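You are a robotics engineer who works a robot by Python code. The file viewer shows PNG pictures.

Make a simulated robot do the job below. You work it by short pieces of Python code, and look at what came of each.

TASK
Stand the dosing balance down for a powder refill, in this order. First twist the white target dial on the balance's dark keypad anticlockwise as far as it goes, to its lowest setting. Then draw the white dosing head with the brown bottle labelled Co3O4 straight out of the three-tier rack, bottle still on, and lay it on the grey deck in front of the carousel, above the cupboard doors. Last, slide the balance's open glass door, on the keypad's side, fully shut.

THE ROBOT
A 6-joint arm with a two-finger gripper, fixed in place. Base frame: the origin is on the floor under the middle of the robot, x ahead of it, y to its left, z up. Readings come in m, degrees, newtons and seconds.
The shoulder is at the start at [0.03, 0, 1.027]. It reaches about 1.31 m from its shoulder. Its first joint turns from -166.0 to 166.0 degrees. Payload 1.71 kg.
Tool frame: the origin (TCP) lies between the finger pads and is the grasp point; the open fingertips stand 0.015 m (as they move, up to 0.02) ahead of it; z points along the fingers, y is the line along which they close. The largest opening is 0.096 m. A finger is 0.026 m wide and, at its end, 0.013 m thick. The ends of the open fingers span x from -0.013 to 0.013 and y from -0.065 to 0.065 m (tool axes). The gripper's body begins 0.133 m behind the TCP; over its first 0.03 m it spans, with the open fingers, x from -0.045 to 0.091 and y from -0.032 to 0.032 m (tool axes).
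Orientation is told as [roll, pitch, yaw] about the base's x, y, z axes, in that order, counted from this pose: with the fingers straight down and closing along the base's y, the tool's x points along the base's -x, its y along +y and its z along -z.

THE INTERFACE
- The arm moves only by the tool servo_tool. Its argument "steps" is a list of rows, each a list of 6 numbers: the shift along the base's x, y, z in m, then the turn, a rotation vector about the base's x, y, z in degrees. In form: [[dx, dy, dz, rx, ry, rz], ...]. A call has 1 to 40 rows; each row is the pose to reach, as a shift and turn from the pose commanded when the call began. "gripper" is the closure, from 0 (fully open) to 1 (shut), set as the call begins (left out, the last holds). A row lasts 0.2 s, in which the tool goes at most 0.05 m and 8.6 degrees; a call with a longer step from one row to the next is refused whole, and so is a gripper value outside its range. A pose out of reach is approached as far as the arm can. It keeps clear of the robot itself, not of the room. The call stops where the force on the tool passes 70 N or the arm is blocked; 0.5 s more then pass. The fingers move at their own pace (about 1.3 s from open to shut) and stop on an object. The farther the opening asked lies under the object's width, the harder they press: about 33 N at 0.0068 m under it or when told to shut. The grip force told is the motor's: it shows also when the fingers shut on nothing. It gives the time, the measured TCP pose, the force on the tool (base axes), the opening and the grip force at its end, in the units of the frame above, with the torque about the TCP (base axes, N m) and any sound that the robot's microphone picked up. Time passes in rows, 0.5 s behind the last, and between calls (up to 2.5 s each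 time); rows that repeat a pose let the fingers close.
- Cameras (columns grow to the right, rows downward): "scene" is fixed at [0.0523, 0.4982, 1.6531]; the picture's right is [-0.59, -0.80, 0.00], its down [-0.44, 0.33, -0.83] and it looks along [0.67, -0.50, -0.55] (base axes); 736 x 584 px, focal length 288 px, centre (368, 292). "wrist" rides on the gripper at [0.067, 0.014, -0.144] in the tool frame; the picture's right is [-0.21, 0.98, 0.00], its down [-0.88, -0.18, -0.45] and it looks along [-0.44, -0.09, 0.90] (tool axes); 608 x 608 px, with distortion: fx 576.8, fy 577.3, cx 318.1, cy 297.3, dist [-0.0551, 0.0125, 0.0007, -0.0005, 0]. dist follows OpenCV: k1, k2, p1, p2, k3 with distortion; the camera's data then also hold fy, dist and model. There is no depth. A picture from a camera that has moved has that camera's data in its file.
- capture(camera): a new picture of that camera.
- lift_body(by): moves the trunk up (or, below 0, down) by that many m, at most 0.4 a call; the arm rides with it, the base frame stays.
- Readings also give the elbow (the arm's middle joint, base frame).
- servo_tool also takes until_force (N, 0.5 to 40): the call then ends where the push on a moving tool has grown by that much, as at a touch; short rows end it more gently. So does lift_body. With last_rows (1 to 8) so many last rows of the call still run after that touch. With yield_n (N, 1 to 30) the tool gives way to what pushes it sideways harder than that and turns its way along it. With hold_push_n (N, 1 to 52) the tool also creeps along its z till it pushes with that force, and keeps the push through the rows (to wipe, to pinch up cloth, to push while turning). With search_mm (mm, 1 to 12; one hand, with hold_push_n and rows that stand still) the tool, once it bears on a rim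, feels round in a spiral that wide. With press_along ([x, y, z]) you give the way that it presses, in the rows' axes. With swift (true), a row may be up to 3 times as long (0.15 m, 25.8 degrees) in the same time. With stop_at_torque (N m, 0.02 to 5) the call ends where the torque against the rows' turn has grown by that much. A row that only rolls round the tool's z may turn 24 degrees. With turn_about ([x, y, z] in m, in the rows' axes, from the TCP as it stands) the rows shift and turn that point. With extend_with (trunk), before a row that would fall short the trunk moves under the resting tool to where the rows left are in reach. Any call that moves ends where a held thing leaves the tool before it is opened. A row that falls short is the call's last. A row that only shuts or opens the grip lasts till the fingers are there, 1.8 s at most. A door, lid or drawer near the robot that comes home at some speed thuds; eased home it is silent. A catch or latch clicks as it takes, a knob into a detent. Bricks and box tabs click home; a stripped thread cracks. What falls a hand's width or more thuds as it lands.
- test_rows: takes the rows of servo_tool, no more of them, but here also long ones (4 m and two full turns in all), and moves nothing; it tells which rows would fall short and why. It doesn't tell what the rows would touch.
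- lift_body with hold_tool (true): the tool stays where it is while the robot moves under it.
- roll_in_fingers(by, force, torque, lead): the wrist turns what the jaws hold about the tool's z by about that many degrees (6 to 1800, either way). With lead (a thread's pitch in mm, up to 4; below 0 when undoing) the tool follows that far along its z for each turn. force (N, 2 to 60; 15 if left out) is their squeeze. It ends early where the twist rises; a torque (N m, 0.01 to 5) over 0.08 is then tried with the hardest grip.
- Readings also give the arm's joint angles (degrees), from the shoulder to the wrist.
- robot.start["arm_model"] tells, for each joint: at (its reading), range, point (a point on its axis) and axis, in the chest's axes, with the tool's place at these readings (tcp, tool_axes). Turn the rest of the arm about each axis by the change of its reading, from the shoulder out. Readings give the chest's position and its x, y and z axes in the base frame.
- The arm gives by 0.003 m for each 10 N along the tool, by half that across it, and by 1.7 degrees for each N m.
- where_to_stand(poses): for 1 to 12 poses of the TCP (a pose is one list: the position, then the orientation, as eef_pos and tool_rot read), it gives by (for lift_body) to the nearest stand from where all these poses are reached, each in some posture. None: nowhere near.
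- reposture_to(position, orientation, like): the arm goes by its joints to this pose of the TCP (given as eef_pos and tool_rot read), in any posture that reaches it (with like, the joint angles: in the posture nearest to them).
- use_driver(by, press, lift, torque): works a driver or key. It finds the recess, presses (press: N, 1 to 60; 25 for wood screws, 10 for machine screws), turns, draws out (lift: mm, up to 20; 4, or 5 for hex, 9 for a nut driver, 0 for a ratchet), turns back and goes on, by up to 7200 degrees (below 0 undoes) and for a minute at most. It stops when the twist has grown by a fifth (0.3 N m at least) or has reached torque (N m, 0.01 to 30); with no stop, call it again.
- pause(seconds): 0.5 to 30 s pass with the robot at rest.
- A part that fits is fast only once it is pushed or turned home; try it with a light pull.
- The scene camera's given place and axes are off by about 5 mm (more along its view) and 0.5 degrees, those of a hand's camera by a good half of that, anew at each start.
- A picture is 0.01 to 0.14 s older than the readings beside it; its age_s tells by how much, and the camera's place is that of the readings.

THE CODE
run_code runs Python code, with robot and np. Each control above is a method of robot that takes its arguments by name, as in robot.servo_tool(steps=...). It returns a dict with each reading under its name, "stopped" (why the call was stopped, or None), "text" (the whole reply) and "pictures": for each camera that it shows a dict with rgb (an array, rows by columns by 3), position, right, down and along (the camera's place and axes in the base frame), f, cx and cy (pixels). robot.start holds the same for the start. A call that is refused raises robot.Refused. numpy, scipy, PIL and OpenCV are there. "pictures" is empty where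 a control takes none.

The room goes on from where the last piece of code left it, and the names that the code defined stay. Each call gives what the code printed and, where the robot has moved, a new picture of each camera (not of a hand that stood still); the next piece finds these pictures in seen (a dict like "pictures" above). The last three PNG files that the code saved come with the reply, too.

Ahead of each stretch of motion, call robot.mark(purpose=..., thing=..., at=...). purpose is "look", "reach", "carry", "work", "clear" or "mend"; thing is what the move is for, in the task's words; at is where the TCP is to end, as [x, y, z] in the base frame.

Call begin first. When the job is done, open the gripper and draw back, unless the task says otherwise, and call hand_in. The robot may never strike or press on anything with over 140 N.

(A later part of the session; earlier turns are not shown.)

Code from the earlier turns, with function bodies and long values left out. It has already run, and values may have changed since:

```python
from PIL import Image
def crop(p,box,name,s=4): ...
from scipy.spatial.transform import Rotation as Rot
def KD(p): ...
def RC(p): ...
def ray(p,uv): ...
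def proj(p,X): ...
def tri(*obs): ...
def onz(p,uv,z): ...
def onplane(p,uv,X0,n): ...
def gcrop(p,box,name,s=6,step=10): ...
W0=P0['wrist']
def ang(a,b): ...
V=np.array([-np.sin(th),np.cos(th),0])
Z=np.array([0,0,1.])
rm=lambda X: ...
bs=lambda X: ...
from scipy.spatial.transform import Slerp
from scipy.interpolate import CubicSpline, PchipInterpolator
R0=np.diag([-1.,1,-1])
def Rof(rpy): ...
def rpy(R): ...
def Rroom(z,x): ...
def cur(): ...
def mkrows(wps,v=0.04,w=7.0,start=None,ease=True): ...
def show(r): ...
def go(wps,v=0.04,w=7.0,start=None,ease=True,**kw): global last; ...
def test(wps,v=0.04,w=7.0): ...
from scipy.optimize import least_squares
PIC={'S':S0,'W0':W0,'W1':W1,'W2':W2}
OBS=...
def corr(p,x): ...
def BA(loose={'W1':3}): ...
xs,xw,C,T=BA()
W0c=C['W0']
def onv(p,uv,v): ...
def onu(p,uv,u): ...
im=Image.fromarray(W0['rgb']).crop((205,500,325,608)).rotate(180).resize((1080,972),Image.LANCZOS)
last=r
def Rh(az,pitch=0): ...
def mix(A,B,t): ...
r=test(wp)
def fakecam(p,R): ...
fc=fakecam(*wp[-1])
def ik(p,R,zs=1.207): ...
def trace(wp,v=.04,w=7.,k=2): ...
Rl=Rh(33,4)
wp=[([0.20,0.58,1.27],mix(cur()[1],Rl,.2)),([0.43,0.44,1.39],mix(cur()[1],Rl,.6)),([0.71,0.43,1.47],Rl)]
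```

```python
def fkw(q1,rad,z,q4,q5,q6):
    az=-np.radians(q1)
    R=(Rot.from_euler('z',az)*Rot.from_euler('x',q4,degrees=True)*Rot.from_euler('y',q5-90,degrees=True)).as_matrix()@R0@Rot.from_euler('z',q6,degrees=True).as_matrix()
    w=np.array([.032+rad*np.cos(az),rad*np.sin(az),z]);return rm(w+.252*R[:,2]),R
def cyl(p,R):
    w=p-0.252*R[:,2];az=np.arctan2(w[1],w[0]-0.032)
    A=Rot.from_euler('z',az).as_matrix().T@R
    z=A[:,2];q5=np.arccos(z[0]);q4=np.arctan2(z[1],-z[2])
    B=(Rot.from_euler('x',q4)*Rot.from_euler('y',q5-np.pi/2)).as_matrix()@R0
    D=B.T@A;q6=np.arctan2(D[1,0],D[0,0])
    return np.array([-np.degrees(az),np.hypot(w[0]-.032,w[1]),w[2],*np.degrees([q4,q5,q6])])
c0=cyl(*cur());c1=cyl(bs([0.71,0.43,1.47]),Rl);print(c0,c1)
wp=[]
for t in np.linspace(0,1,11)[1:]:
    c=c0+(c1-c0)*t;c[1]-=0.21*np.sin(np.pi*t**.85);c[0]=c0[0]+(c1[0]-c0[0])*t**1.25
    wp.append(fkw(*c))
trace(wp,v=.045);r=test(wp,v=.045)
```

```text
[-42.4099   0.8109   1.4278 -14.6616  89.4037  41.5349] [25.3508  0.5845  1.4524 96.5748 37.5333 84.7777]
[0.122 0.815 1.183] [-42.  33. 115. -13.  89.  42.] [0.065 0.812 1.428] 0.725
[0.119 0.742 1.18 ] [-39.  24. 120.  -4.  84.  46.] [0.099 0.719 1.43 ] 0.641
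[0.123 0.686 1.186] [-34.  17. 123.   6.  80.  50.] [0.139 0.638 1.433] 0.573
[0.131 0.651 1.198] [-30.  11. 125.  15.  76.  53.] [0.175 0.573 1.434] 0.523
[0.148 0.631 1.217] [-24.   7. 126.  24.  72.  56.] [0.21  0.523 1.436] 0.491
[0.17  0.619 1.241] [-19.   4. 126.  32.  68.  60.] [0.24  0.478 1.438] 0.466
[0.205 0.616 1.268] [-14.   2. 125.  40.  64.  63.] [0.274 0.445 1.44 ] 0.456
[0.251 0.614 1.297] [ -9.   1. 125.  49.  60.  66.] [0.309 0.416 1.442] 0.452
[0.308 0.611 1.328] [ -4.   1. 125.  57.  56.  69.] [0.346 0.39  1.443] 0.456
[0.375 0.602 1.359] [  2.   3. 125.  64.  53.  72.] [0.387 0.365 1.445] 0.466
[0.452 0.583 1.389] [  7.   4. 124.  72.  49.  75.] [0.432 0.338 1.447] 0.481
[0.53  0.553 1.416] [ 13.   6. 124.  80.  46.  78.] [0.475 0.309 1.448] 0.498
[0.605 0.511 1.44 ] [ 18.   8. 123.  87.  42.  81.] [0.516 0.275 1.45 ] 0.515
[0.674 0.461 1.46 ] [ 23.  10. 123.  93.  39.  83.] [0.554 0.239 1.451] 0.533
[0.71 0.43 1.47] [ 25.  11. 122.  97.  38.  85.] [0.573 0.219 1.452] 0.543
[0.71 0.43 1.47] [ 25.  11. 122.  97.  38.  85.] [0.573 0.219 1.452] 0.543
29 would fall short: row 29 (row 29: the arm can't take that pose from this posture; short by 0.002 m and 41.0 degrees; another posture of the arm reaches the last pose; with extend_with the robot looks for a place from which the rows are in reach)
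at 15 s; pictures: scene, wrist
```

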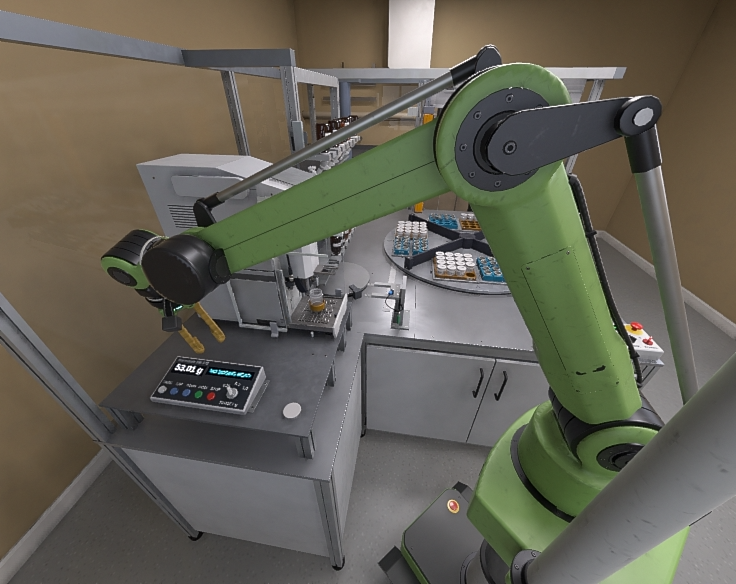

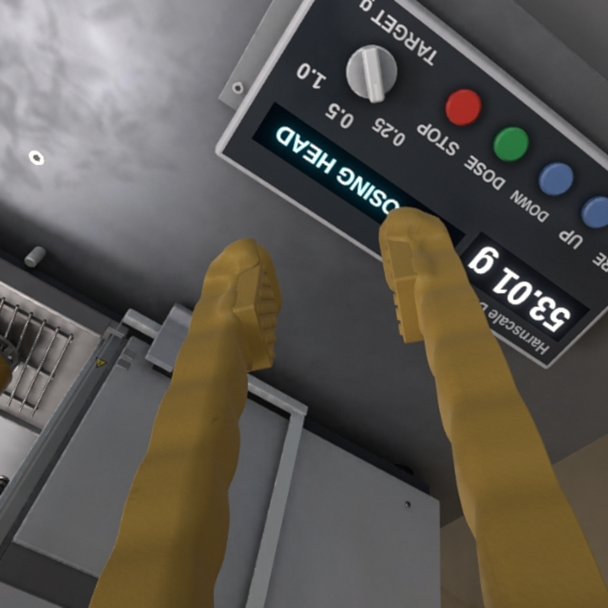

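```python
def Rfromq(p,q):
    P=bs(p);az=np.arctan2(P[1],P[0]-.032)
    for i in range(30):
        R=fkw(-np.degrees(az),.5,1,*q)[1];w=P-.252*R[:,2];az=np.arctan2(w[1],w[0]-.032)
    return R
def qpath(pts,Rend,ts=None,n=12):
    p0,Rs=cur();P=np.array([rm(p0)]+[np.array(p,float) for p in pts])
    s=np.r_[0,np.cumsum(np.linalg.norm(np.diff(P,axis=0),axis=1))];s/=s[-1]
    f=PchipInterpolator(s,P);ft=PchipInterpolator(s,s if ts is None else [0]+list(ts))
    q0=cyl(p0,Rs)[3:];q1=cyl(bs(P[-1]),Rend)[3:]
    return [(f(t),Rfromq(f(t),q0+(q1-q0)*ft(t))) for t in np.linspace(0,1,n+1)[1:]]
_mk=mkrows
def mkrows(*a,**k):
    rows=np.array(_mk(*a,**k))
    for i in range(1,len(rows)):
        rv=rows[i,3:];n=np.linalg.norm(rv)
        if n>90 and rv@rows[i-1,3:]<0: rows[i,3:]=rv*(n-360)/n
    return rows.tolist()
wp=qpath([[0.19,0.60,1.22],[0.42,0.46,1.32],[0.71,0.43,1.47]],Rl,[.17,.52,1])
trace(wp,v=.045);r=test(wp,v=.045);print(np.linalg.norm(mkrows(wp)[-1][3:]))
```

```text
[0.124 0.817 1.185] [-42.  34. 115. -14.  89.  42.] [0.063 0.816 1.43 ] 0.729
[0.134 0.741 1.192] [-39.  25. 119. -10.  87.  44.] [0.091 0.733 1.44 ] 0.656
[0.16  0.658 1.205] [-34.  15. 121.  -3.  84.  46.] [0.143 0.634 1.455] 0.579
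[0.194 0.595 1.222] [-26.   7. 121.   5.  80.  49.] [0.201 0.547 1.469] 0.524
[0.231 0.554 1.239] [-18.   1. 120.  12.  77.  52.] [0.252 0.479 1.478] 0.492
[0.272 0.523 1.256] [-10.  -2. 119.  19.  74.  55.] [0.297 0.419 1.484] 0.472
[0.315 0.498 1.274] [ -3.  -5. 118.  26.  70.  57.] [0.335 0.365 1.487] 0.459
[0.36  0.478 1.293] [  5.  -6. 118.  33.  67.  60.] [0.368 0.316 1.487] 0.451
[0.407 0.463 1.314] [ 11.  -6. 119.  41.  64.  63.] [0.397 0.277 1.484] 0.449
[0.454 0.454 1.336] [ 16.  -5. 120.  49.  60.  66.] [0.424 0.248 1.478] 0.451
[0.503 0.446 1.36 ] [ 20.  -2. 121.  58.  56.  70.] [0.45  0.225 1.47 ] 0.457
[0.553 0.44  1.386] [ 22.   0. 122.  67.  52.  73.] [0.478 0.211 1.462] 0.468
[0.605 0.434 1.413] [ 24.   4. 123.  77.  47.  77.] [0.508 0.206 1.455] 0.486
[0.656 0.431 1.441] [ 25.   7. 123.  86.  42.  81.] [0.539 0.208 1.451] 0.511
[0.701 0.43  1.465] [ 25.  10. 122.  95.  38.  84.] [0.567 0.217 1.452] 0.537
[0.71 0.43 1.47] [ 25.  11. 122.  97.  38.  85.] [0.573 0.219 1.452] 0.543
30 every row is in reach
180.9384805291598
at 15 s; pictures: scene, wrist
```

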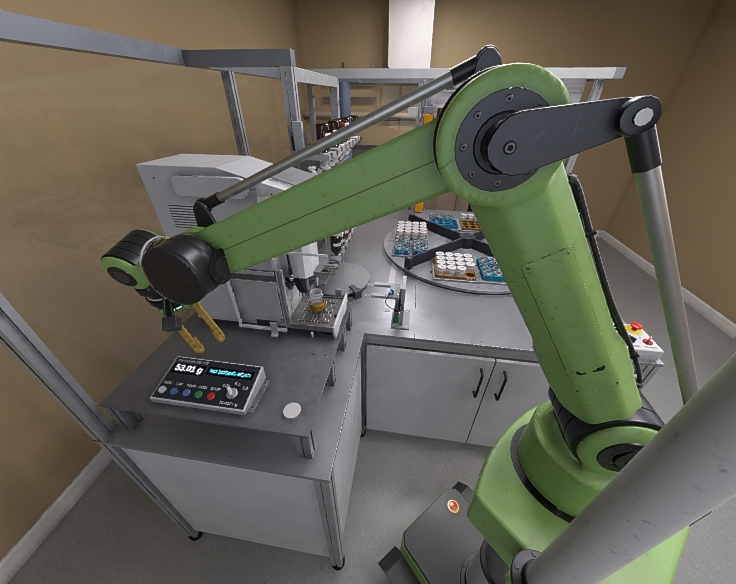

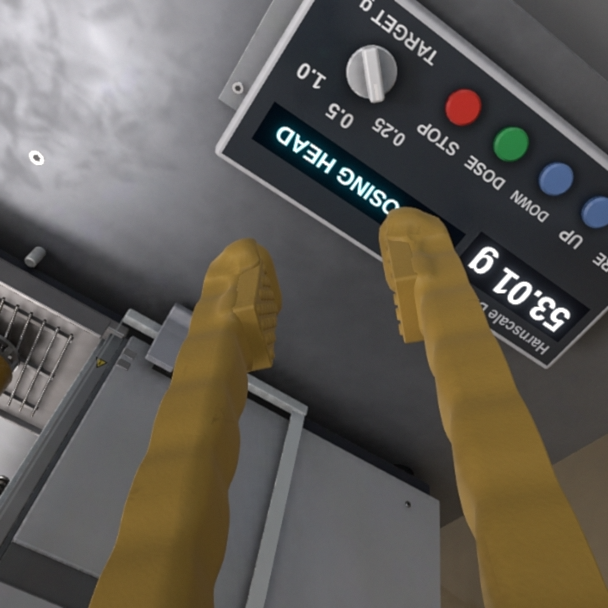

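```python
robot.mark(purpose='reach',thing='dosing head with the Co3O4 bottle',at=bs([0.71,0.43,1.47]).tolist())
r=go(wp,v=.045,gripper=0.0)
```

```text
stopped None | t 21.8 room [0.7106 0.4284 1.4703] rot [178.9, 86.4, 10.9] F(room) [-0.2828  0.4243  1.1   ] T(room) [-0.0141  0.0283 -0.01  ] open 0.0962 ff 0.1 q [26.3, 8.2, 0.0, 121.0, 97.2, 38.6, 84.1] elbow [0.0886 0.0453 1.7007]
at 22 s; pictures: scene, wrist
```

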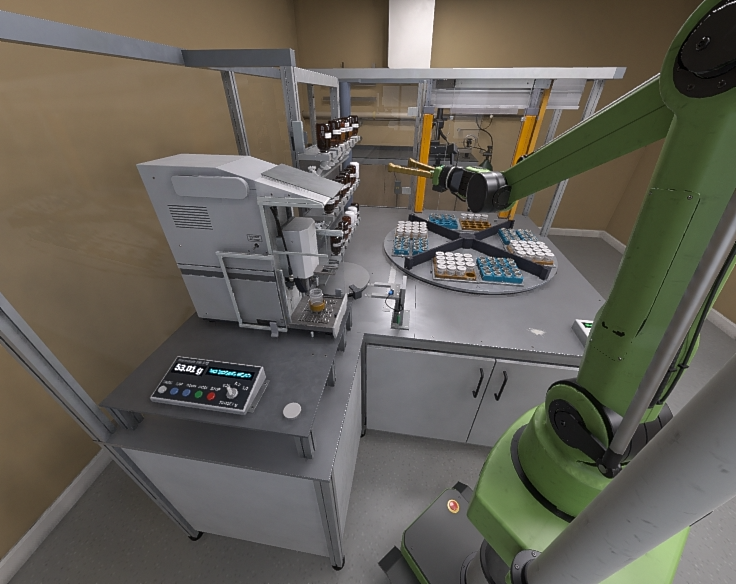

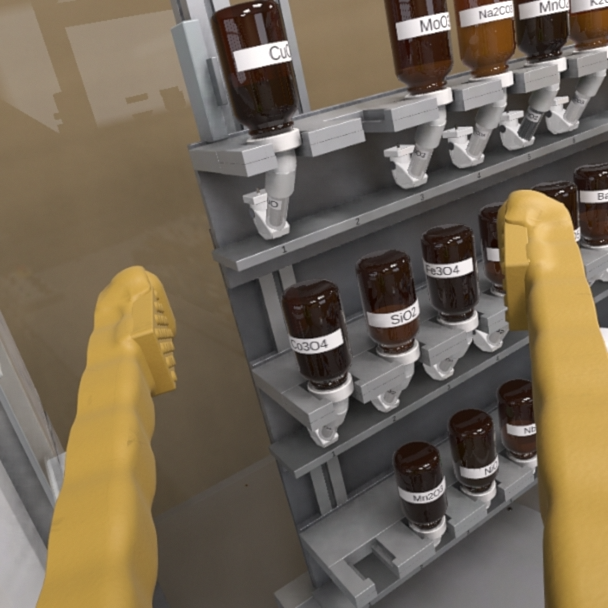

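```python
W6=corr(seen['wrist'],xw);W6raw=seen['wrist']
gcrop(W6,(240,240,440,480),'a.png',5)
gcrop(W6,(170,0,470,270),'b.png',4,20)
gcrop(W6,(280,420,480,608),'c.png',5)
```

```text
at 22 s; pictures: a.png, b.png, c.png
```

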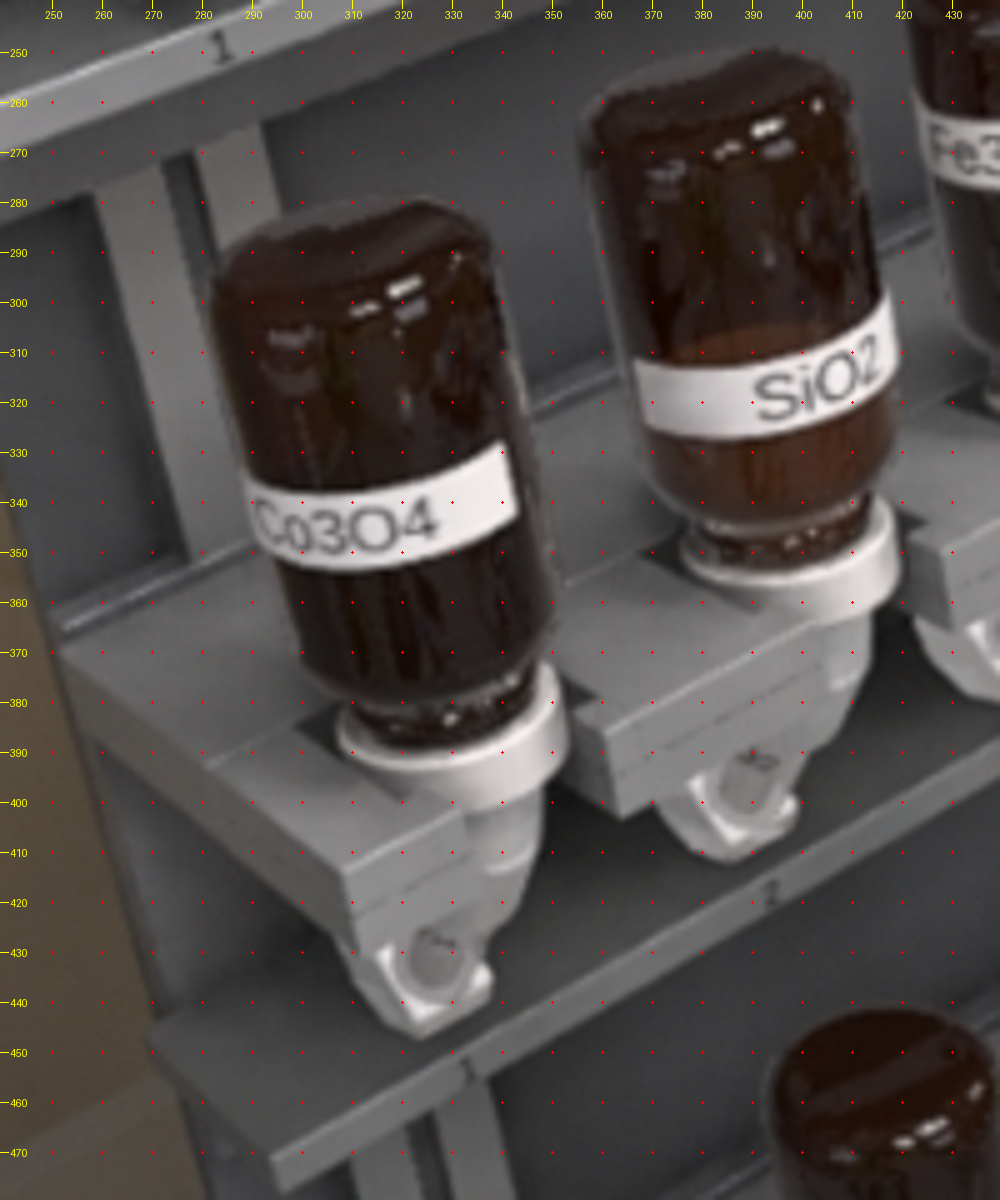

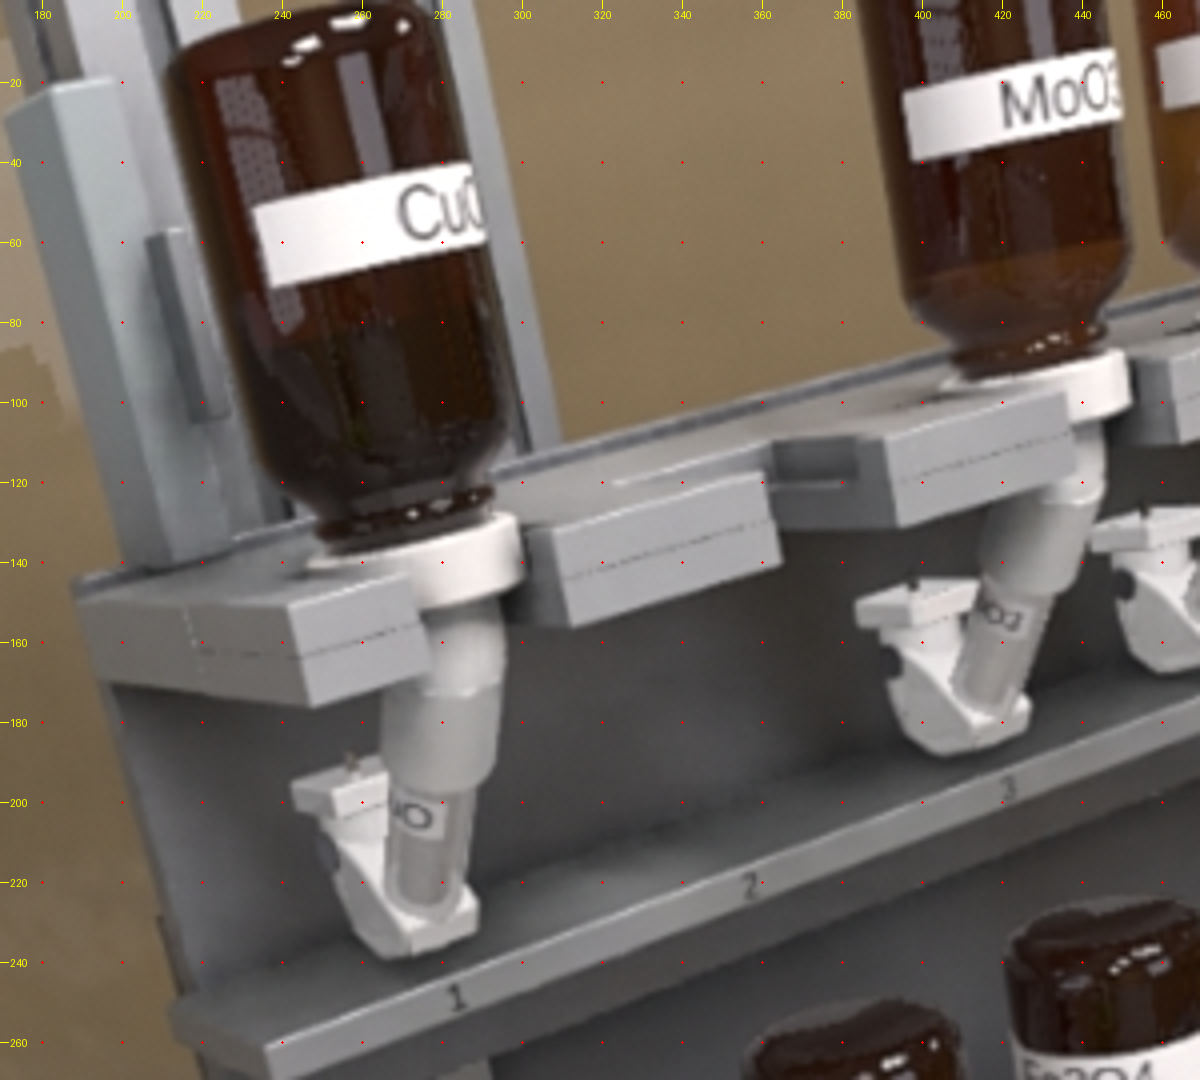

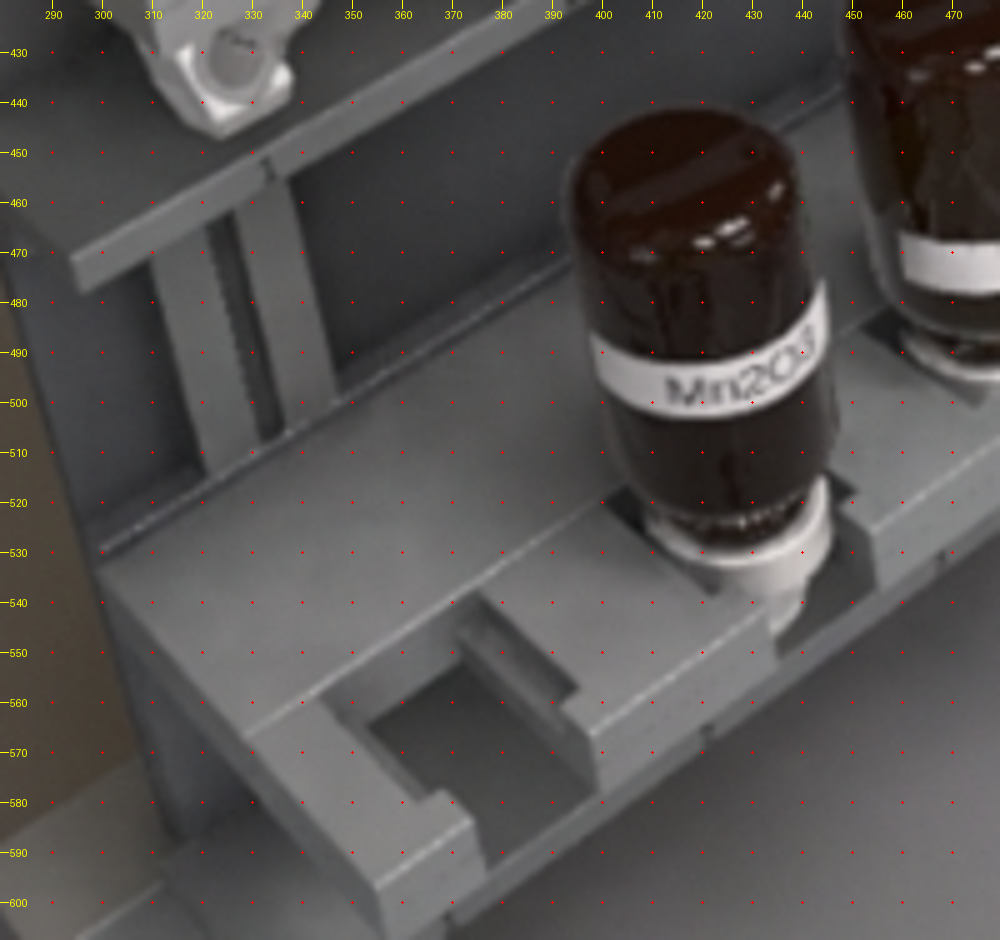

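```python
PIC['W6']=W6raw
OBS.update({'lowA':{'W6':(354.5,597),'W0':(321.5,456.5)},'lowB':{'W6':(397,566.5),'W0':(301,480)},'lowC':{'W6':(375,537.5),'W0':(327,497.5)},
'lowD':{'W6':(395.5,557.5),'W0':(305.5,487)},'lowE':{'W6':(328.5,566.5),'W0':(353,470)},'mnlab':{'W6':(398,486.5),'W0':(305,543)},
'topA':{'W6':(241.5,150.5),'S':(328.3,153)},'topB':{'W6':(247,176),'S':(328.7,160)},'culab':{'W6':(233,51.5),'S':(324.3,132.7)},'culab2':{'W6':(237.5,71.3),'S':(324.8,137.7)},
'midA':{'W6':(308,414),'S':(332.3,216)},'brk':{'W6':(182,22),'S':(300.5,121.3)}})
xs,xw,C,T=BA()
for k in list(T)[-12:]+['corner','hole1','plate','dk']: print(k,T[k],[ (proj(C[c],bs(T[k]))[0]-OBS[k][c]).round(1) for c in OBS[k]])
W6=C['W6'];Sc=C['S']
zl=np.mean([T[k][2] for k in('lowA','lowB','lowC','lowD','lowE')])
for uv in [(354.5,597),(373.5,583.5),(368,577.5),(364,580),(343,558),(375,537.5),(395.5,557.5),(391.5,561),(397,566.5),(432.5,541),(453.5,526)]: print(uv,rm(onz(W6,uv,zl)))
```

```text
cost 16.20778378036416 scene [-0.0002  0.0016  0.0038] [-0.4794  0.2791  0.0442] wrist [-0.0019 -0.0011  0.0026] [ 0.0833 -0.2958  0.0202]
[[ 0.      0.0001  0.     -0.0003  0.0002 -0.0002]
 [-0.001  -0.0009 -0.001   0.0007 -0.0016 -0.0002]
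 [ 0.      0.      0.0001  0.0002 -0.0002  0.0003]
 [-0.     -0.0001 -0.      0.0001 -0.     -0.    ]]
lowA [0.808  0.6986 1.0182] [array([-0. , -0.2]), array([-0.1, -0.3])]
lowB [0.8663 0.7011 1.0141] [array([0. , 0.5]), array([0.2, 0.7])]
lowC [0.8741 0.7517 1.0135] [array([-0., -0.]), array([-0., -0.])]
lowD [0.8737 0.7132 1.0133] [array([-0. , -0.2]), array([-0.1, -0.3])]
lowE [0.8105 0.7556 1.0116] [array([0. , 0.5]), array([0.2, 0.7])]
mnlab [0.9086 0.7363 1.0785] [array([-0. , -0.6]), array([-0.1, -0.7])]
topA [0.8106 0.7001 1.4796] [array([-0. , -0.3]), array([0. , 1.2])]
topB [0.8097 0.7    1.4604] [array([0. , 0.1]), array([-0. , -0.1])]
culab [0.8295 0.7148 1.5469] [array([0., 0.]), array([ 0., -0.])]
culab2 [0.8287 0.7138 1.5329] [array([0. , 0.2]), array([ 0. , -0.6])]
midA [0.8099 0.7007 1.2471] [array([-0. , -0.1]), array([0.1, 0.1])]
brk [0.8291 0.7991 1.5812] [array([-0., -0.]), array([-0.,  0.])]
corner [0.5959 0.5396 0.8203] [array([-0.1, -0. ]), array([-0.1, -0. ])]
hole1 [0.3318 0.6265 0.9469] [array([-0.2, -0.4]), array([-0.2, -0.2]), array([ 0.1, -0.1])]
plate [0.641  0.351  0.8282] [array([0.5, 0. ]), array([0.2, 0.1])]
dk [1.1018 0.5701 0.821 ] [array([0.3, 0.1]), array([0.1, 0.1])]
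(354.5, 597) [0.8093 0.7016 1.0141]
(373.5, 583.5) [0.8343 0.7015 1.0141]
(368, 577.5) [0.8345 0.7117 1.0141]
(364, 580) [0.8293 0.7121 1.0141]
(343, 558) [0.829  0.7525 1.0141]
(375, 537.5) [0.8738 0.7512 1.0141]
(395.5, 557.5) [0.8731 0.7122 1.0141]
(391.5, 561) [0.8669 0.7115 1.0141]
(397, 566.5) [0.8667 0.7016 1.0141]
(432.5, 541) [0.9181 0.7014 1.0141]
(453.5, 526) [0.9501 0.7011 1.0141]
at 22 s; pictures: none, as the robot has not moved
```

```python
uc=0.851;vc=0.732
for n,uv in [('pin top',(257,188.5)),('head bottom',(268,239)),('front low',(281,232)),('tube end',(277,226)),('elbow',(283,172)),('elb2',(280,197)),('collar front top',(289,130.5)),('collar front bot',(291,147)),('tray',(283,244))]:
    print(n,onu(W6,uv,uc))
for n,uv in [('plate back',(307.5,166)),('plate front',(315.3,166)),('plate bot',(307.5,169)),('low',(318,176)),('elb',(329,168))]: print(n,onu(Sc,uv,uc))
print('plate corner',onu(W6,(242.5,195),uc-.012),onu(W6,(252,196),uc-.012))
o=rm(W6['position']);dv=np.array([uc,vc,0])-[o[0],o[1],0];dv/=np.linalg.norm(dv);pv=np.array([dv[1],-dv[0],0])
for n,uv in [('L',(282,300)),('R',(339,292)),('L2',(299,370)),('R2',(351,360)),('colL',(307,386)),('colR',(352,378)),('topc',(310,290)),('cuL',(211,17)),('cuR',(279,5)),('cutop',(245,4)),('cu sh L',(234,112)),('cu shR',(297,106)),('cu col L',(245.5,140)),('cu col R',(298.5,129)),('tubeL',(271,155)),('tubeR',(295,152)),('si L',(356,268)),('si R',(411,262))]:
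    X=rm(onplane(W6,uv,bs([uc,vc,0]),bs(dv)));print(n,round((X-[uc,vc,0])@pv,4),X[2].round(4))
print('tray corner',onu(W6,(235.5,261),0.8095),onu(W6,(237.5,270),0.8095),onu(W6,(294,471),0.8095))
print('split',onu(W6,(310,423.5),0.8095),onv(W6,(310,423.5),0.701),onv(W6,(308,414),0.701),onv(W6,(360.5,386.5),0.701),onv(W6,(362.3,395),0.701),onv(W6,(364,403),0.701))
for az in (0,10,20):
    for pt in (0,-10):
        print(az,pt,ik(bs([uc,vc,1.29]),Rh(az,pt)),end=' ');test([([uc-.03,0.55,1.33],Rh(az,pt)),([uc,vc+.005,1.29],None),([uc,vc+.005,1.31],None)])
```

```text
pin top [0.851  0.7824 1.433 ]
head bottom [0.851  0.7863 1.3837]
front low [0.851  0.7542 1.3951]
tube end [0.851  0.7595 1.4   ]
elbow [0.851  0.7231 1.4509]
elb2 [0.851  0.7395 1.4286]
collar front top [0.851  0.6972 1.4841]
collar front bot [0.851  0.6999 1.4715]
tray [0.851  0.7561 1.3834]
plate back [0.851  0.7987 1.4291]
plate front [0.851 0.767 1.43 ]
plate bot [0.851  0.8    1.4181]
low [0.851  0.7597 1.3932]
elb [0.851  0.7125 1.4243]
plate corner [0.839  0.7906 1.4299] [0.839  0.7696 1.4306]
L -0.0228 1.3394
R 0.0286 1.3343
L2 -0.0236 1.2666
R2 0.0263 1.2641
colL -0.02 1.2478
colR 0.0236 1.2449
topc 0.0036 1.3426
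cuL -0.0223 1.5749
cuR 0.0296 1.5726
cutop 0.0048 1.5784
cu sh L -0.023 1.5044
cu shR 0.0268 1.4981
cu col L -0.0196 1.4814
cu col R 0.024 1.4804
tubeL -0.0024 1.4652
tubeR 0.0172 1.4632
si L 0.0478 1.3529
si R 0.0972 1.3465
tray corner [0.8095 0.7738 1.3788] [0.8095 0.7751 1.3697] [0.8095 0.7756 1.1383]
split [0.8095 0.7007 1.237 ] [0.8096 0.701  1.2368] [0.8101 0.701  1.2468] [0.8678 0.701  1.2461] [0.8678 0.701  1.2367] [0.8678 0.701  1.2278]
0 0 (array([ 16.,  58., 113.,  90.,  61.,  90.]), array([0.851, 0.48 , 1.29 ]), np.float64(0.85)) 14 every row is in reach
0 -10 (array([ 16.,  56., 109.,  79.,  61.,  96.]), array([0.851, 0.484, 1.334]), np.float64(0.858)) 14 every row is in reach
10 0 (array([ 15.,  54., 118.,  90.,  50.,  90.]), array([0.807, 0.484, 1.29 ]), np.float64(0.814)) 14 every row is in reach
10 -10 (array([ 14.,  51., 114.,  77.,  50.,  98.]), array([0.808, 0.488, 1.334]), np.float64(0.822)) 14 every row is in reach
20 0 (array([ 13.,  50., 121.,  90.,  38.,  90.]), array([0.765, 0.495, 1.29 ]), np.float64(0.784)) 14 every row is in reach
20 -10 (array([ 12.,  48., 117.,  74.,  38., 103.]), array([0.766, 0.499, 1.334]), np.float64(0.793)) 14 every row is in reach
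at 22 s; pictures: scene, wrist
```

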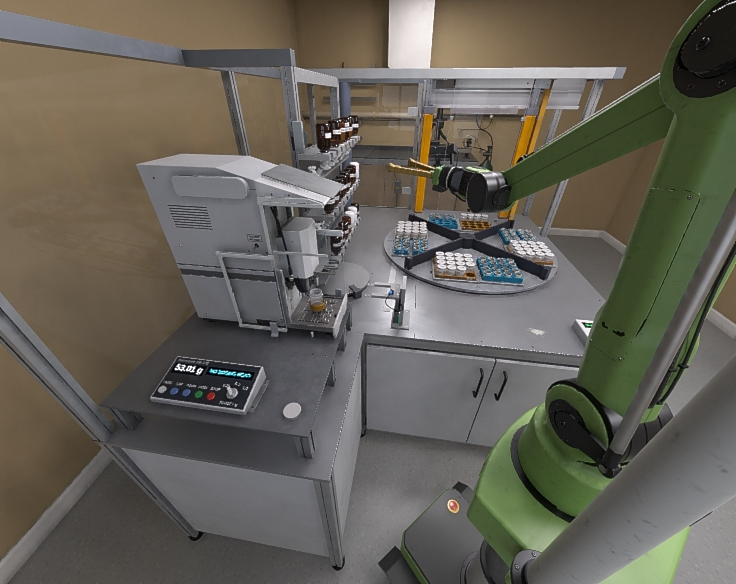

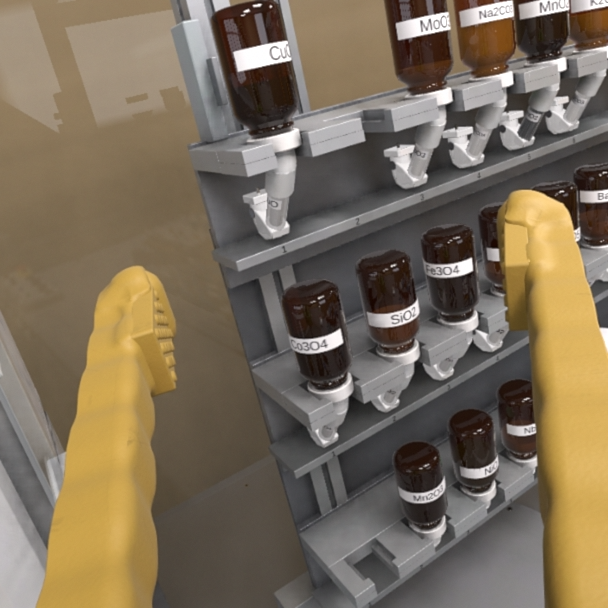

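```python
S6=seen['scene']
p,R=cur();w=p-.252*R[:,2];az=-np.radians(last['joint angles'][0]);rad=np.array([np.cos(az),np.sin(az),0]);lf=np.cross(Z,rad)
for off in (0,.04,.06,.08,.1): print(off,proj(Sc,w-.1*rad+off*lf),proj(Sc,w+off*lf))
print('tips',proj(Sc,[p+.015*R[:,2]+s*.055*R[:,1] for s in(1,-1)]))
gcrop(S6,(375,145,525,225),'a.png',7)
Rg=Rh(35,0);zg=rm(Rg[:,2]);B=np.array([0.852,0.731,1.29])
wp=[([0.745,0.53,1.345],mix(R,Rg,.7)),(B-0.095*zg,Rg)]
trace(wp+[(B,Rg),(B+[0,0,.015],Rg),(B+[0,-.15,.015],Rg)])
def Rlay(azx,roll=25,tilt=7):
    a=np.radians(azx);R=Rroom([0,0,-1],[np.sin(a),np.cos(a),0])
    return R@Rot.from_euler('y',-tilt,degrees=True).as_matrix()@Rot.from_euler('x',roll,degrees=True).as_matrix()
for azx in (35,50,60,70,80): print(azx,ik(bs([.81,.07,.855]),Rlay(azx)),rm(Rlay(azx)[:,0]),rm(Rlay(azx)@Rg.T@V))
```

```text
0 [[491.6104 190.6915]] [[472.9009 181.4484]]
0.04 [[477.1175 191.4193]] [[459.7268 182.0341]]
0.06 [[469.7806 191.7878]] [[453.0658 182.3302]]
0.08 [[462.3824 192.1593]] [[446.3549 182.6286]]
0.1 [[454.9222 192.5339]] [[439.5934 182.9292]]
tips [[407.0346 161.0577]
 [387.2272 165.7369]]
[0.712 0.435 1.458] [ 25.  12. 123.  96.  37.  85.] [0.575 0.224 1.443] 0.542
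[0.724 0.472 1.402] [ 22.  18. 129.  94.  33.  86.] [0.584 0.262 1.391] 0.543
[0.742 0.522 1.351] [ 18.  25. 133.  93.  29.  88.] [0.6   0.314 1.346] 0.564
[0.764 0.582 1.312] [ 15.  32. 134.  91.  25.  89.] [0.621 0.375 1.31 ] 0.603
[0.795 0.648 1.29 ] [ 11.  39. 132.  90.  21.  90.] [0.65  0.442 1.29 ] 0.66
[0.845 0.721 1.29 ] [  9.  46. 125.  90.  19.  90.] [0.7   0.515 1.29 ] 0.742
[0.852 0.723 1.305] [  9.  46. 123.  90.  19.  90.] [0.707 0.516 1.305] 0.751
[0.852 0.649 1.305] [ 13.  42. 127.  90.  23.  90.] [0.707 0.442 1.305] 0.71
[0.852 0.581 1.305] [ 18.  39. 129.  90.  28.  90.] [0.707 0.375 1.305] 0.677
[0.852 0.581 1.305] [ 18.  39. 129.  90.  28.  90.] [0.707 0.375 1.305] 0.677
35 (array([ 44.,  67., 134.,  10., 114., 129.]), array([0.913, 0.032, 1.082]), np.float64(0.8)) [ 0.5693  0.813  -0.1219] [-0.7444  0.4468 -0.4963]
50 (array([ 46.,  66., 136.,  15., 111., 143.]), array([0.9  , 0.006, 1.082]), np.float64(0.787)) [ 0.7603  0.638  -0.1219] [-0.6033  0.6242 -0.4963]
60 (array([ 47.,  65., 137.,  18., 109., 153.]), array([ 0.887, -0.008,  1.082]), np.float64(0.775)) [ 0.8596  0.4963 -0.1219] [-0.4858  0.7195 -0.4963]
70 (array([ 48.,  64., 139.,  21., 105., 162.]), array([ 0.873, -0.021,  1.082]), np.float64(0.761)) [ 0.9327  0.3395 -0.1219] [-0.3535  0.793  -0.4963]
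80 (array([ 49.,  63., 141.,  23., 102., 170.]), array([ 0.856, -0.03 ,  1.082]), np.float64(0.746)) [ 0.9775  0.1724 -0.1219] [-0.2104  0.8423 -0.4963]
at 22 s; pictures: a.png
```

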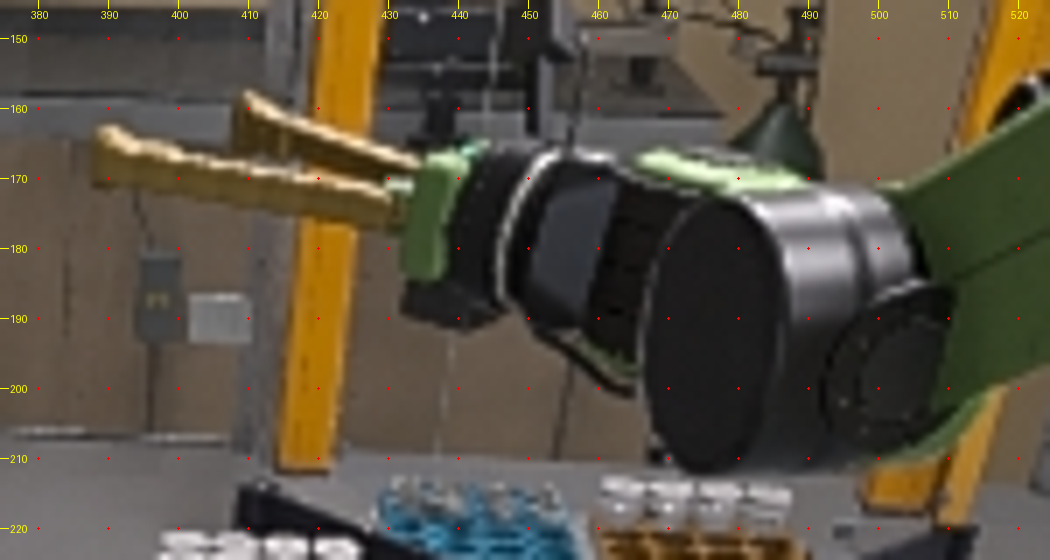

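```python
robot.mark(purpose='reach',thing='dosing head with the Co3O4 bottle',at=bs(B).tolist())
r=go(wp,gripper=0.22)
```

```text
stopped None | t 24.3 room [0.7976 0.6522 1.2909] rot [-172.2, 89.8, 18.0] F(room) [-0.2828  0.7071 -0.5   ] T(room) [-0.     -0.0141  0.03  ] open 0.0747 ff 0.0 q [11.4, 36.4, 0.0, 131.5, 92.8, 21.6, 87.3] elbow [0.2679 0.1839 1.6056]
at 24 s; pictures: scene, wrist
```

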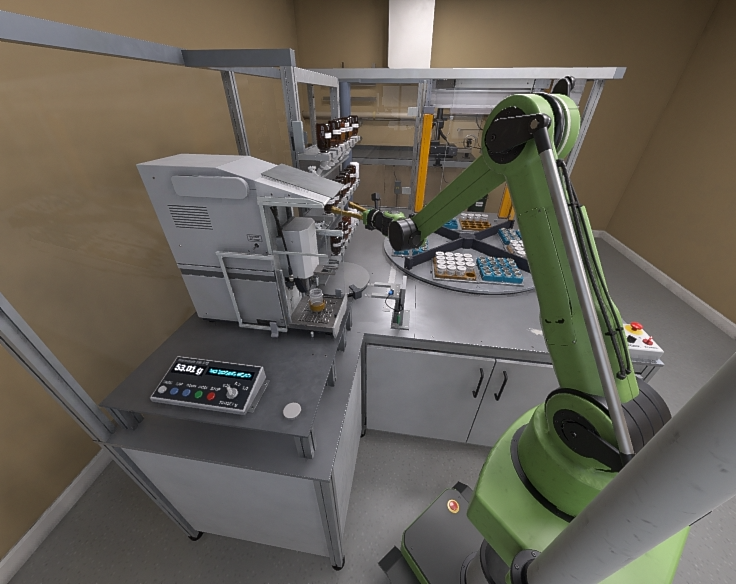

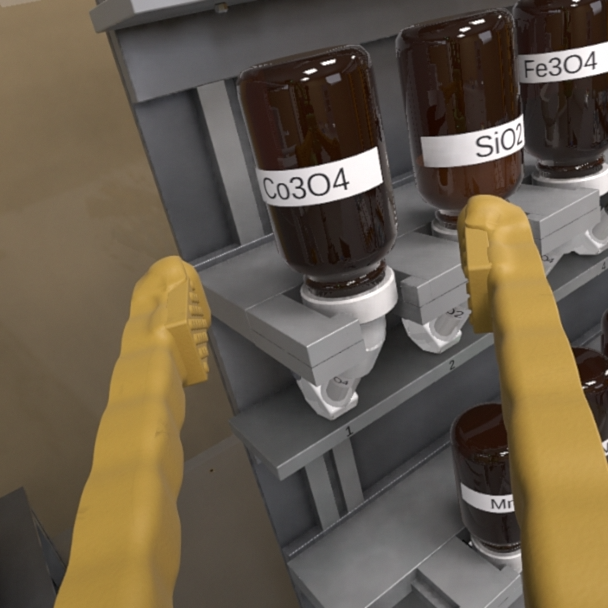

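```python
PIC['W7']=seen['wrist'];W7=corr(seen['wrist'],xw)
gcrop(W7,(225,30,445,250),'a.png',5)
gcrop(W7,(230,240,480,490),'b.png',4.5)
```

```text
at 24 s; pictures: a.png, b.png
```

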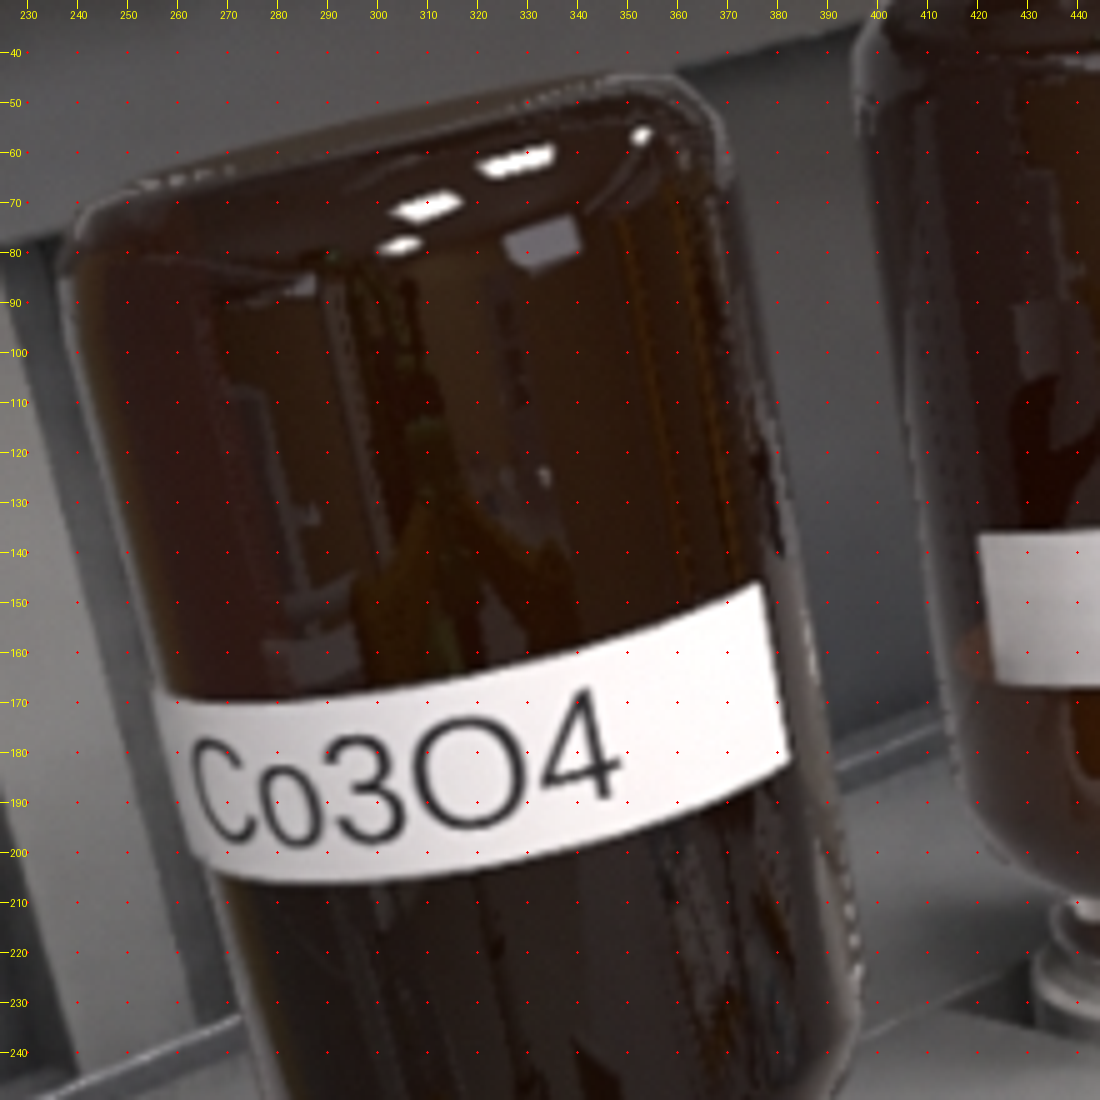

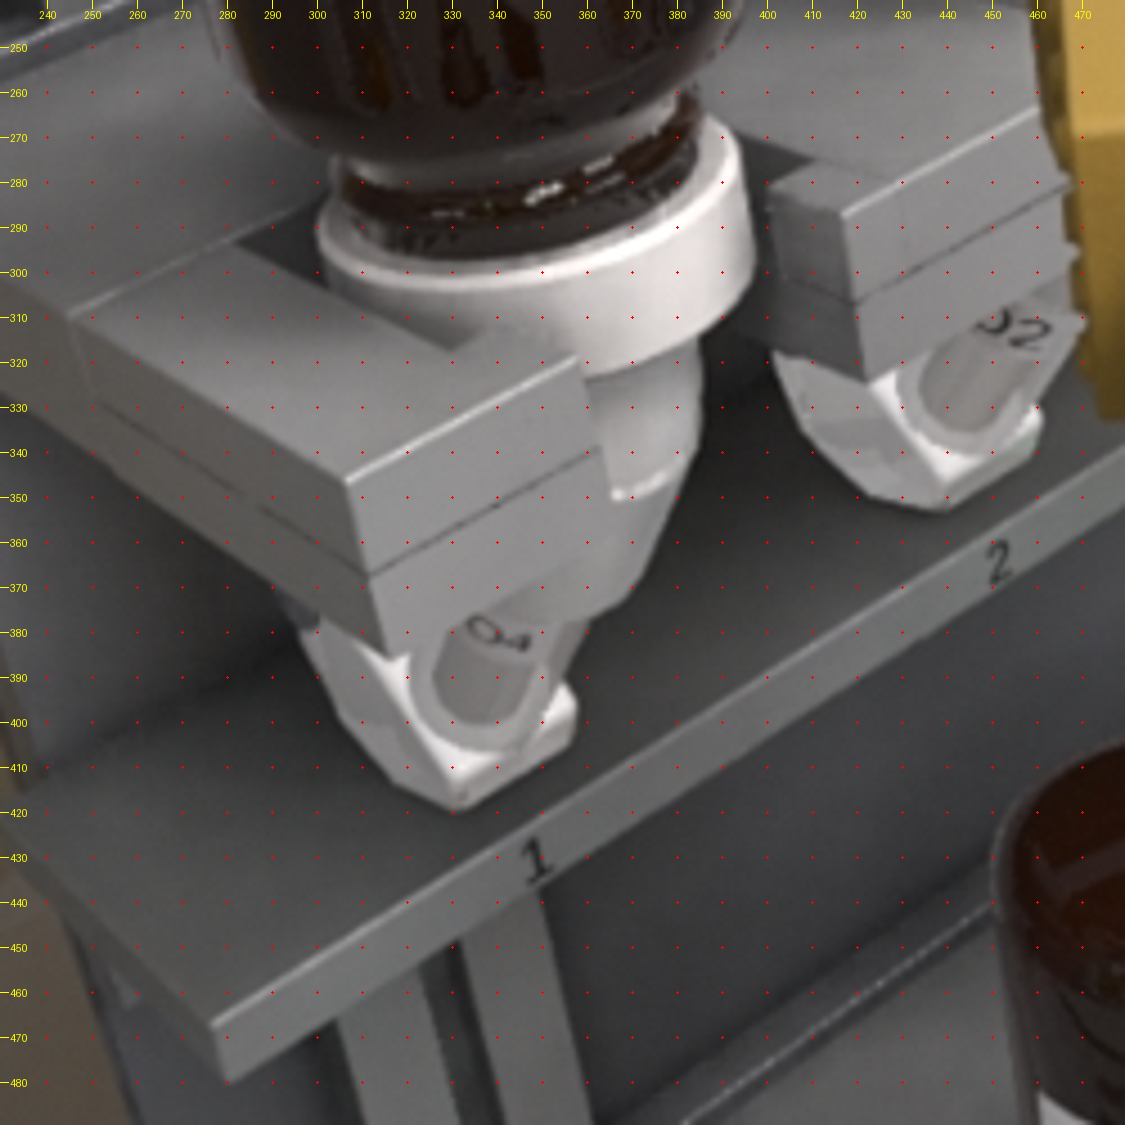

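```python
OBS['midA']['W7']=(306.5,346.5)
OBS.update({'midB':{'W6':(360.5,386.5),'W7':(416.7,287.3)},'midB2':{'W6':(364,403),'W7':(422,324.5)},'lab1':{'W6':(340.3,327.8),'W7':(376.7,146)},'lab2':{'W6':(343,342),'W7':(382.7,181.7)},
'O':{'W6':(314,345.3),'W7':(318.3,184.2)},'tray':{'W6':(293.7,471),'W7':(276.5,467)},'n1':{'W6':(333.2,453.5),'W7':(349,430.5)},'n2':{'W6':(393.7,418),'W7':(451.5,364.3)},
'si1':{'W6':(366.3,311.5),'W7':(420,136.5)},'hb':{'W6':(323.5,447),'W7':(331,419.5)},'seam':{'W6':(280.5,393),'W7':(245,309)}})
xs,xw,C,T=BA()
for k in ['midA']+list(T)[-11:]+['corner','hole1','plate','dk','h1','h2','h3','h4','db','tip','bar1','bar2']: print(k,T[k],[ (proj(C[c],bs(T[k]))[0]-OBS[k][c]).round(1) for c in OBS[k]])
W7=C['W7'];W6=C['W6'];Sc=C['S']
edges=[(W7,(238.5,100)),(W7,(255,165)),(W7,(274,235)),(W7,(372.5,80)),(W7,(386,150)),(W7,(396,215))]
def f(x):
    res=[]
    for p_,uv in edges:
        o,d=ray(p_,uv);o=rm(o)[:2];d=rm(d)[:2];d/=np.linalg.norm(d);e=x[:2]-o;res.append(abs(e[0]*d[1]-e[1]*d[0])-x[2])
    for k in('lab1','lab2','O'): res.append(np.linalg.norm(T[k][:2]-x[:2])-x[2])
    return res
s=least_squares(f,[.852,.731,.025]);print(s.x,s.fun)
for uv in [(357.5,319),(330,317),(281,293),(411,275),(400.5,281)]: print(rm(onz(W7,uv,T['midA'][2])))
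```

```text
cost 17.012344235689387 scene [-0.0003  0.0014  0.0039] [-0.4815  0.2751  0.078 ] wrist [-0.0021 -0.0004  0.0021] [ 0.1373 -0.2587  0.0271]
[[ 0.      0.0001  0.     -0.0004  0.0002 -0.0002]
 [-0.001  -0.0009 -0.0009  0.0007 -0.0017 -0.0001]
 [ 0.      0.      0.0001  0.0002 -0.0002  0.0003]
 [ 0.     -0.0002  0.      0.0003  0.     -0.0001]
 [-0.      0.0001 -0.     -0.0001 -0.      0.0001]]
midA [0.8101 0.7007 1.247 ] [array([-0., -0.]), array([0.1, 0.2]), array([ 0., -0.])]
midB [0.8678 0.7008 1.2465] [array([-0.2, -0.2]), array([0.1, 0.1])]
midB2 [0.8686 0.7021 1.2272] [array([-0.1, -0.2]), array([0.1, 0.1])]
lab1 [0.8623 0.7048 1.3088] [array([-0.1, -0. ]), array([0.1, 0. ])]
lab2 [0.8617 0.7041 1.2949] [array([0., 0.]), array([-0., -0.])]
O [0.8353 0.7085 1.3021] [array([0.2, 0. ]), array([-0.1, -0. ])]
tray [0.8038 0.7593 1.1517] [array([ 0.2, -0. ]), array([-0.1,  0. ])]
n1 [0.8517 0.7594 1.1457] [array([ 0., -0.]), array([-0.,  0.])]
n2 [0.9348 0.7594 1.1456] [array([0. , 0.2]), array([-0. , -0.1])]
si1 [0.9081 0.7307 1.2988] [array([-0.2, -0.1]), array([0.1, 0. ])]
hb [0.8442 0.7631 1.1565] [array([-0. ,  0.1]), array([ 0. , -0.1])]
seam [0.8091 0.7497 1.2485] [array([ 0.3, -0.1]), array([-0.1,  0. ])]
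corner [0.5954 0.5397 0.8209] [array([-0.1, -0. ]), array([-0.1, -0. ])]
hole1 [0.3314 0.6267 0.9476] [array([-0.2, -0.4]), array([-0.2, -0.2]), array([ 0. , -0.1])]
plate [0.6406 0.3512 0.8286] [array([0.5, 0. ]), array([0.3, 0.1])]
dk [1.1004 0.5701 0.8219] [array([0.3, 0.1]), array([0.1, 0.1])]
h1 [0.3986 0.8135 1.0089] [array([0.2, 0.3]), array([-0.1, -0.1]), array([-0.1,  0.5])]
h2 [0.3979 0.8365 1.0092] [array([0.1, 0.1]), array([-0.1, -0. ]), array([0. , 0.1])]
h3 [0.3863 0.8134 0.9525] [array([-0.1,  0.5]), array([-0.1, -0.3]), array([-0.6,  0.1])]
h4 [0.3853 0.8373 0.9528] [array([ 0. , -0.2]), array([0.1, 0.2]), array([0.3, 0. ])]
db [0.4016 0.7835 0.9687] [array([-0.1, -0.1]), array([ 0. , -0.1]), array([-0.1, -0.4])]
tip [0.1373 0.8321 0.9982] [array([-0.6, -0.3]), array([0.4, 0.2])]
bar1 [0.6131 0.6129 1.0067] [array([-0.2,  0.1]), array([-0.1,  0. ]), array([-0.,  0.])]
bar2 [0.4049 0.6136 1.0068] [array([-0.1,  0.3]), array([-0.,  0.]), array([-0. ,  0.1])]
[0.8516 0.729  0.0265] [ 0.      0.0002 -0.0001 -0.0005  0.0002 -0.      0.      0.0004 -0.0002]
[0.8351 0.7006 1.247 ]
[0.8293 0.7119 1.247 ]
[0.8292 0.7516 1.247 ]
[0.8743 0.7113 1.247 ]
[0.8676 0.711  1.247 ]
at 24 s; pictures: none, as the robot has not moved
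```

```python
Bc=np.array([0.8516,0.729,1.289]);G=Bc-0.002*zg
robot.mark(purpose='reach',thing='dosing head with the Co3O4 bottle',at=bs(G).tolist())
r=go([(G,Rg)],v=0.02)
if r['stopped'] is None and np.linalg.norm(r['contact_force'])<4:
    r=robot.servo_tool(steps=[[0]*6],gripper=1.0);last=r;show(r)
```

```text
stopped None | t 26.1 room [0.8503 0.7281 1.287 ] rot [-56.9, 90.1, 132.8] F(room) [ 0.3536 -0.0707 -0.3   ] T(room) [0.0212 0.0071 0.04  ] open 0.0747 ff 0.0 q [8.9, 44.2, 0.0, 124.7, 92.8, 18.6, 87.3] elbow [0.3018 0.2223 1.5663]
stopped None | t 27.2 room [0.8499 0.728  1.2871] rot [-5.8, 89.7, -176.2] F(room) [-0.8485  0.9899 -0.8   ] T(room) [-0.0212 -0.0071  0.02  ] open 0.0528 ff 31.9 q [8.9, 44.1, 0.0, 124.6, 91.6, 18.5, 88.4] elbow [0.2999 0.2248 1.5654]
at 27 s; pictures: scene, wrist
```

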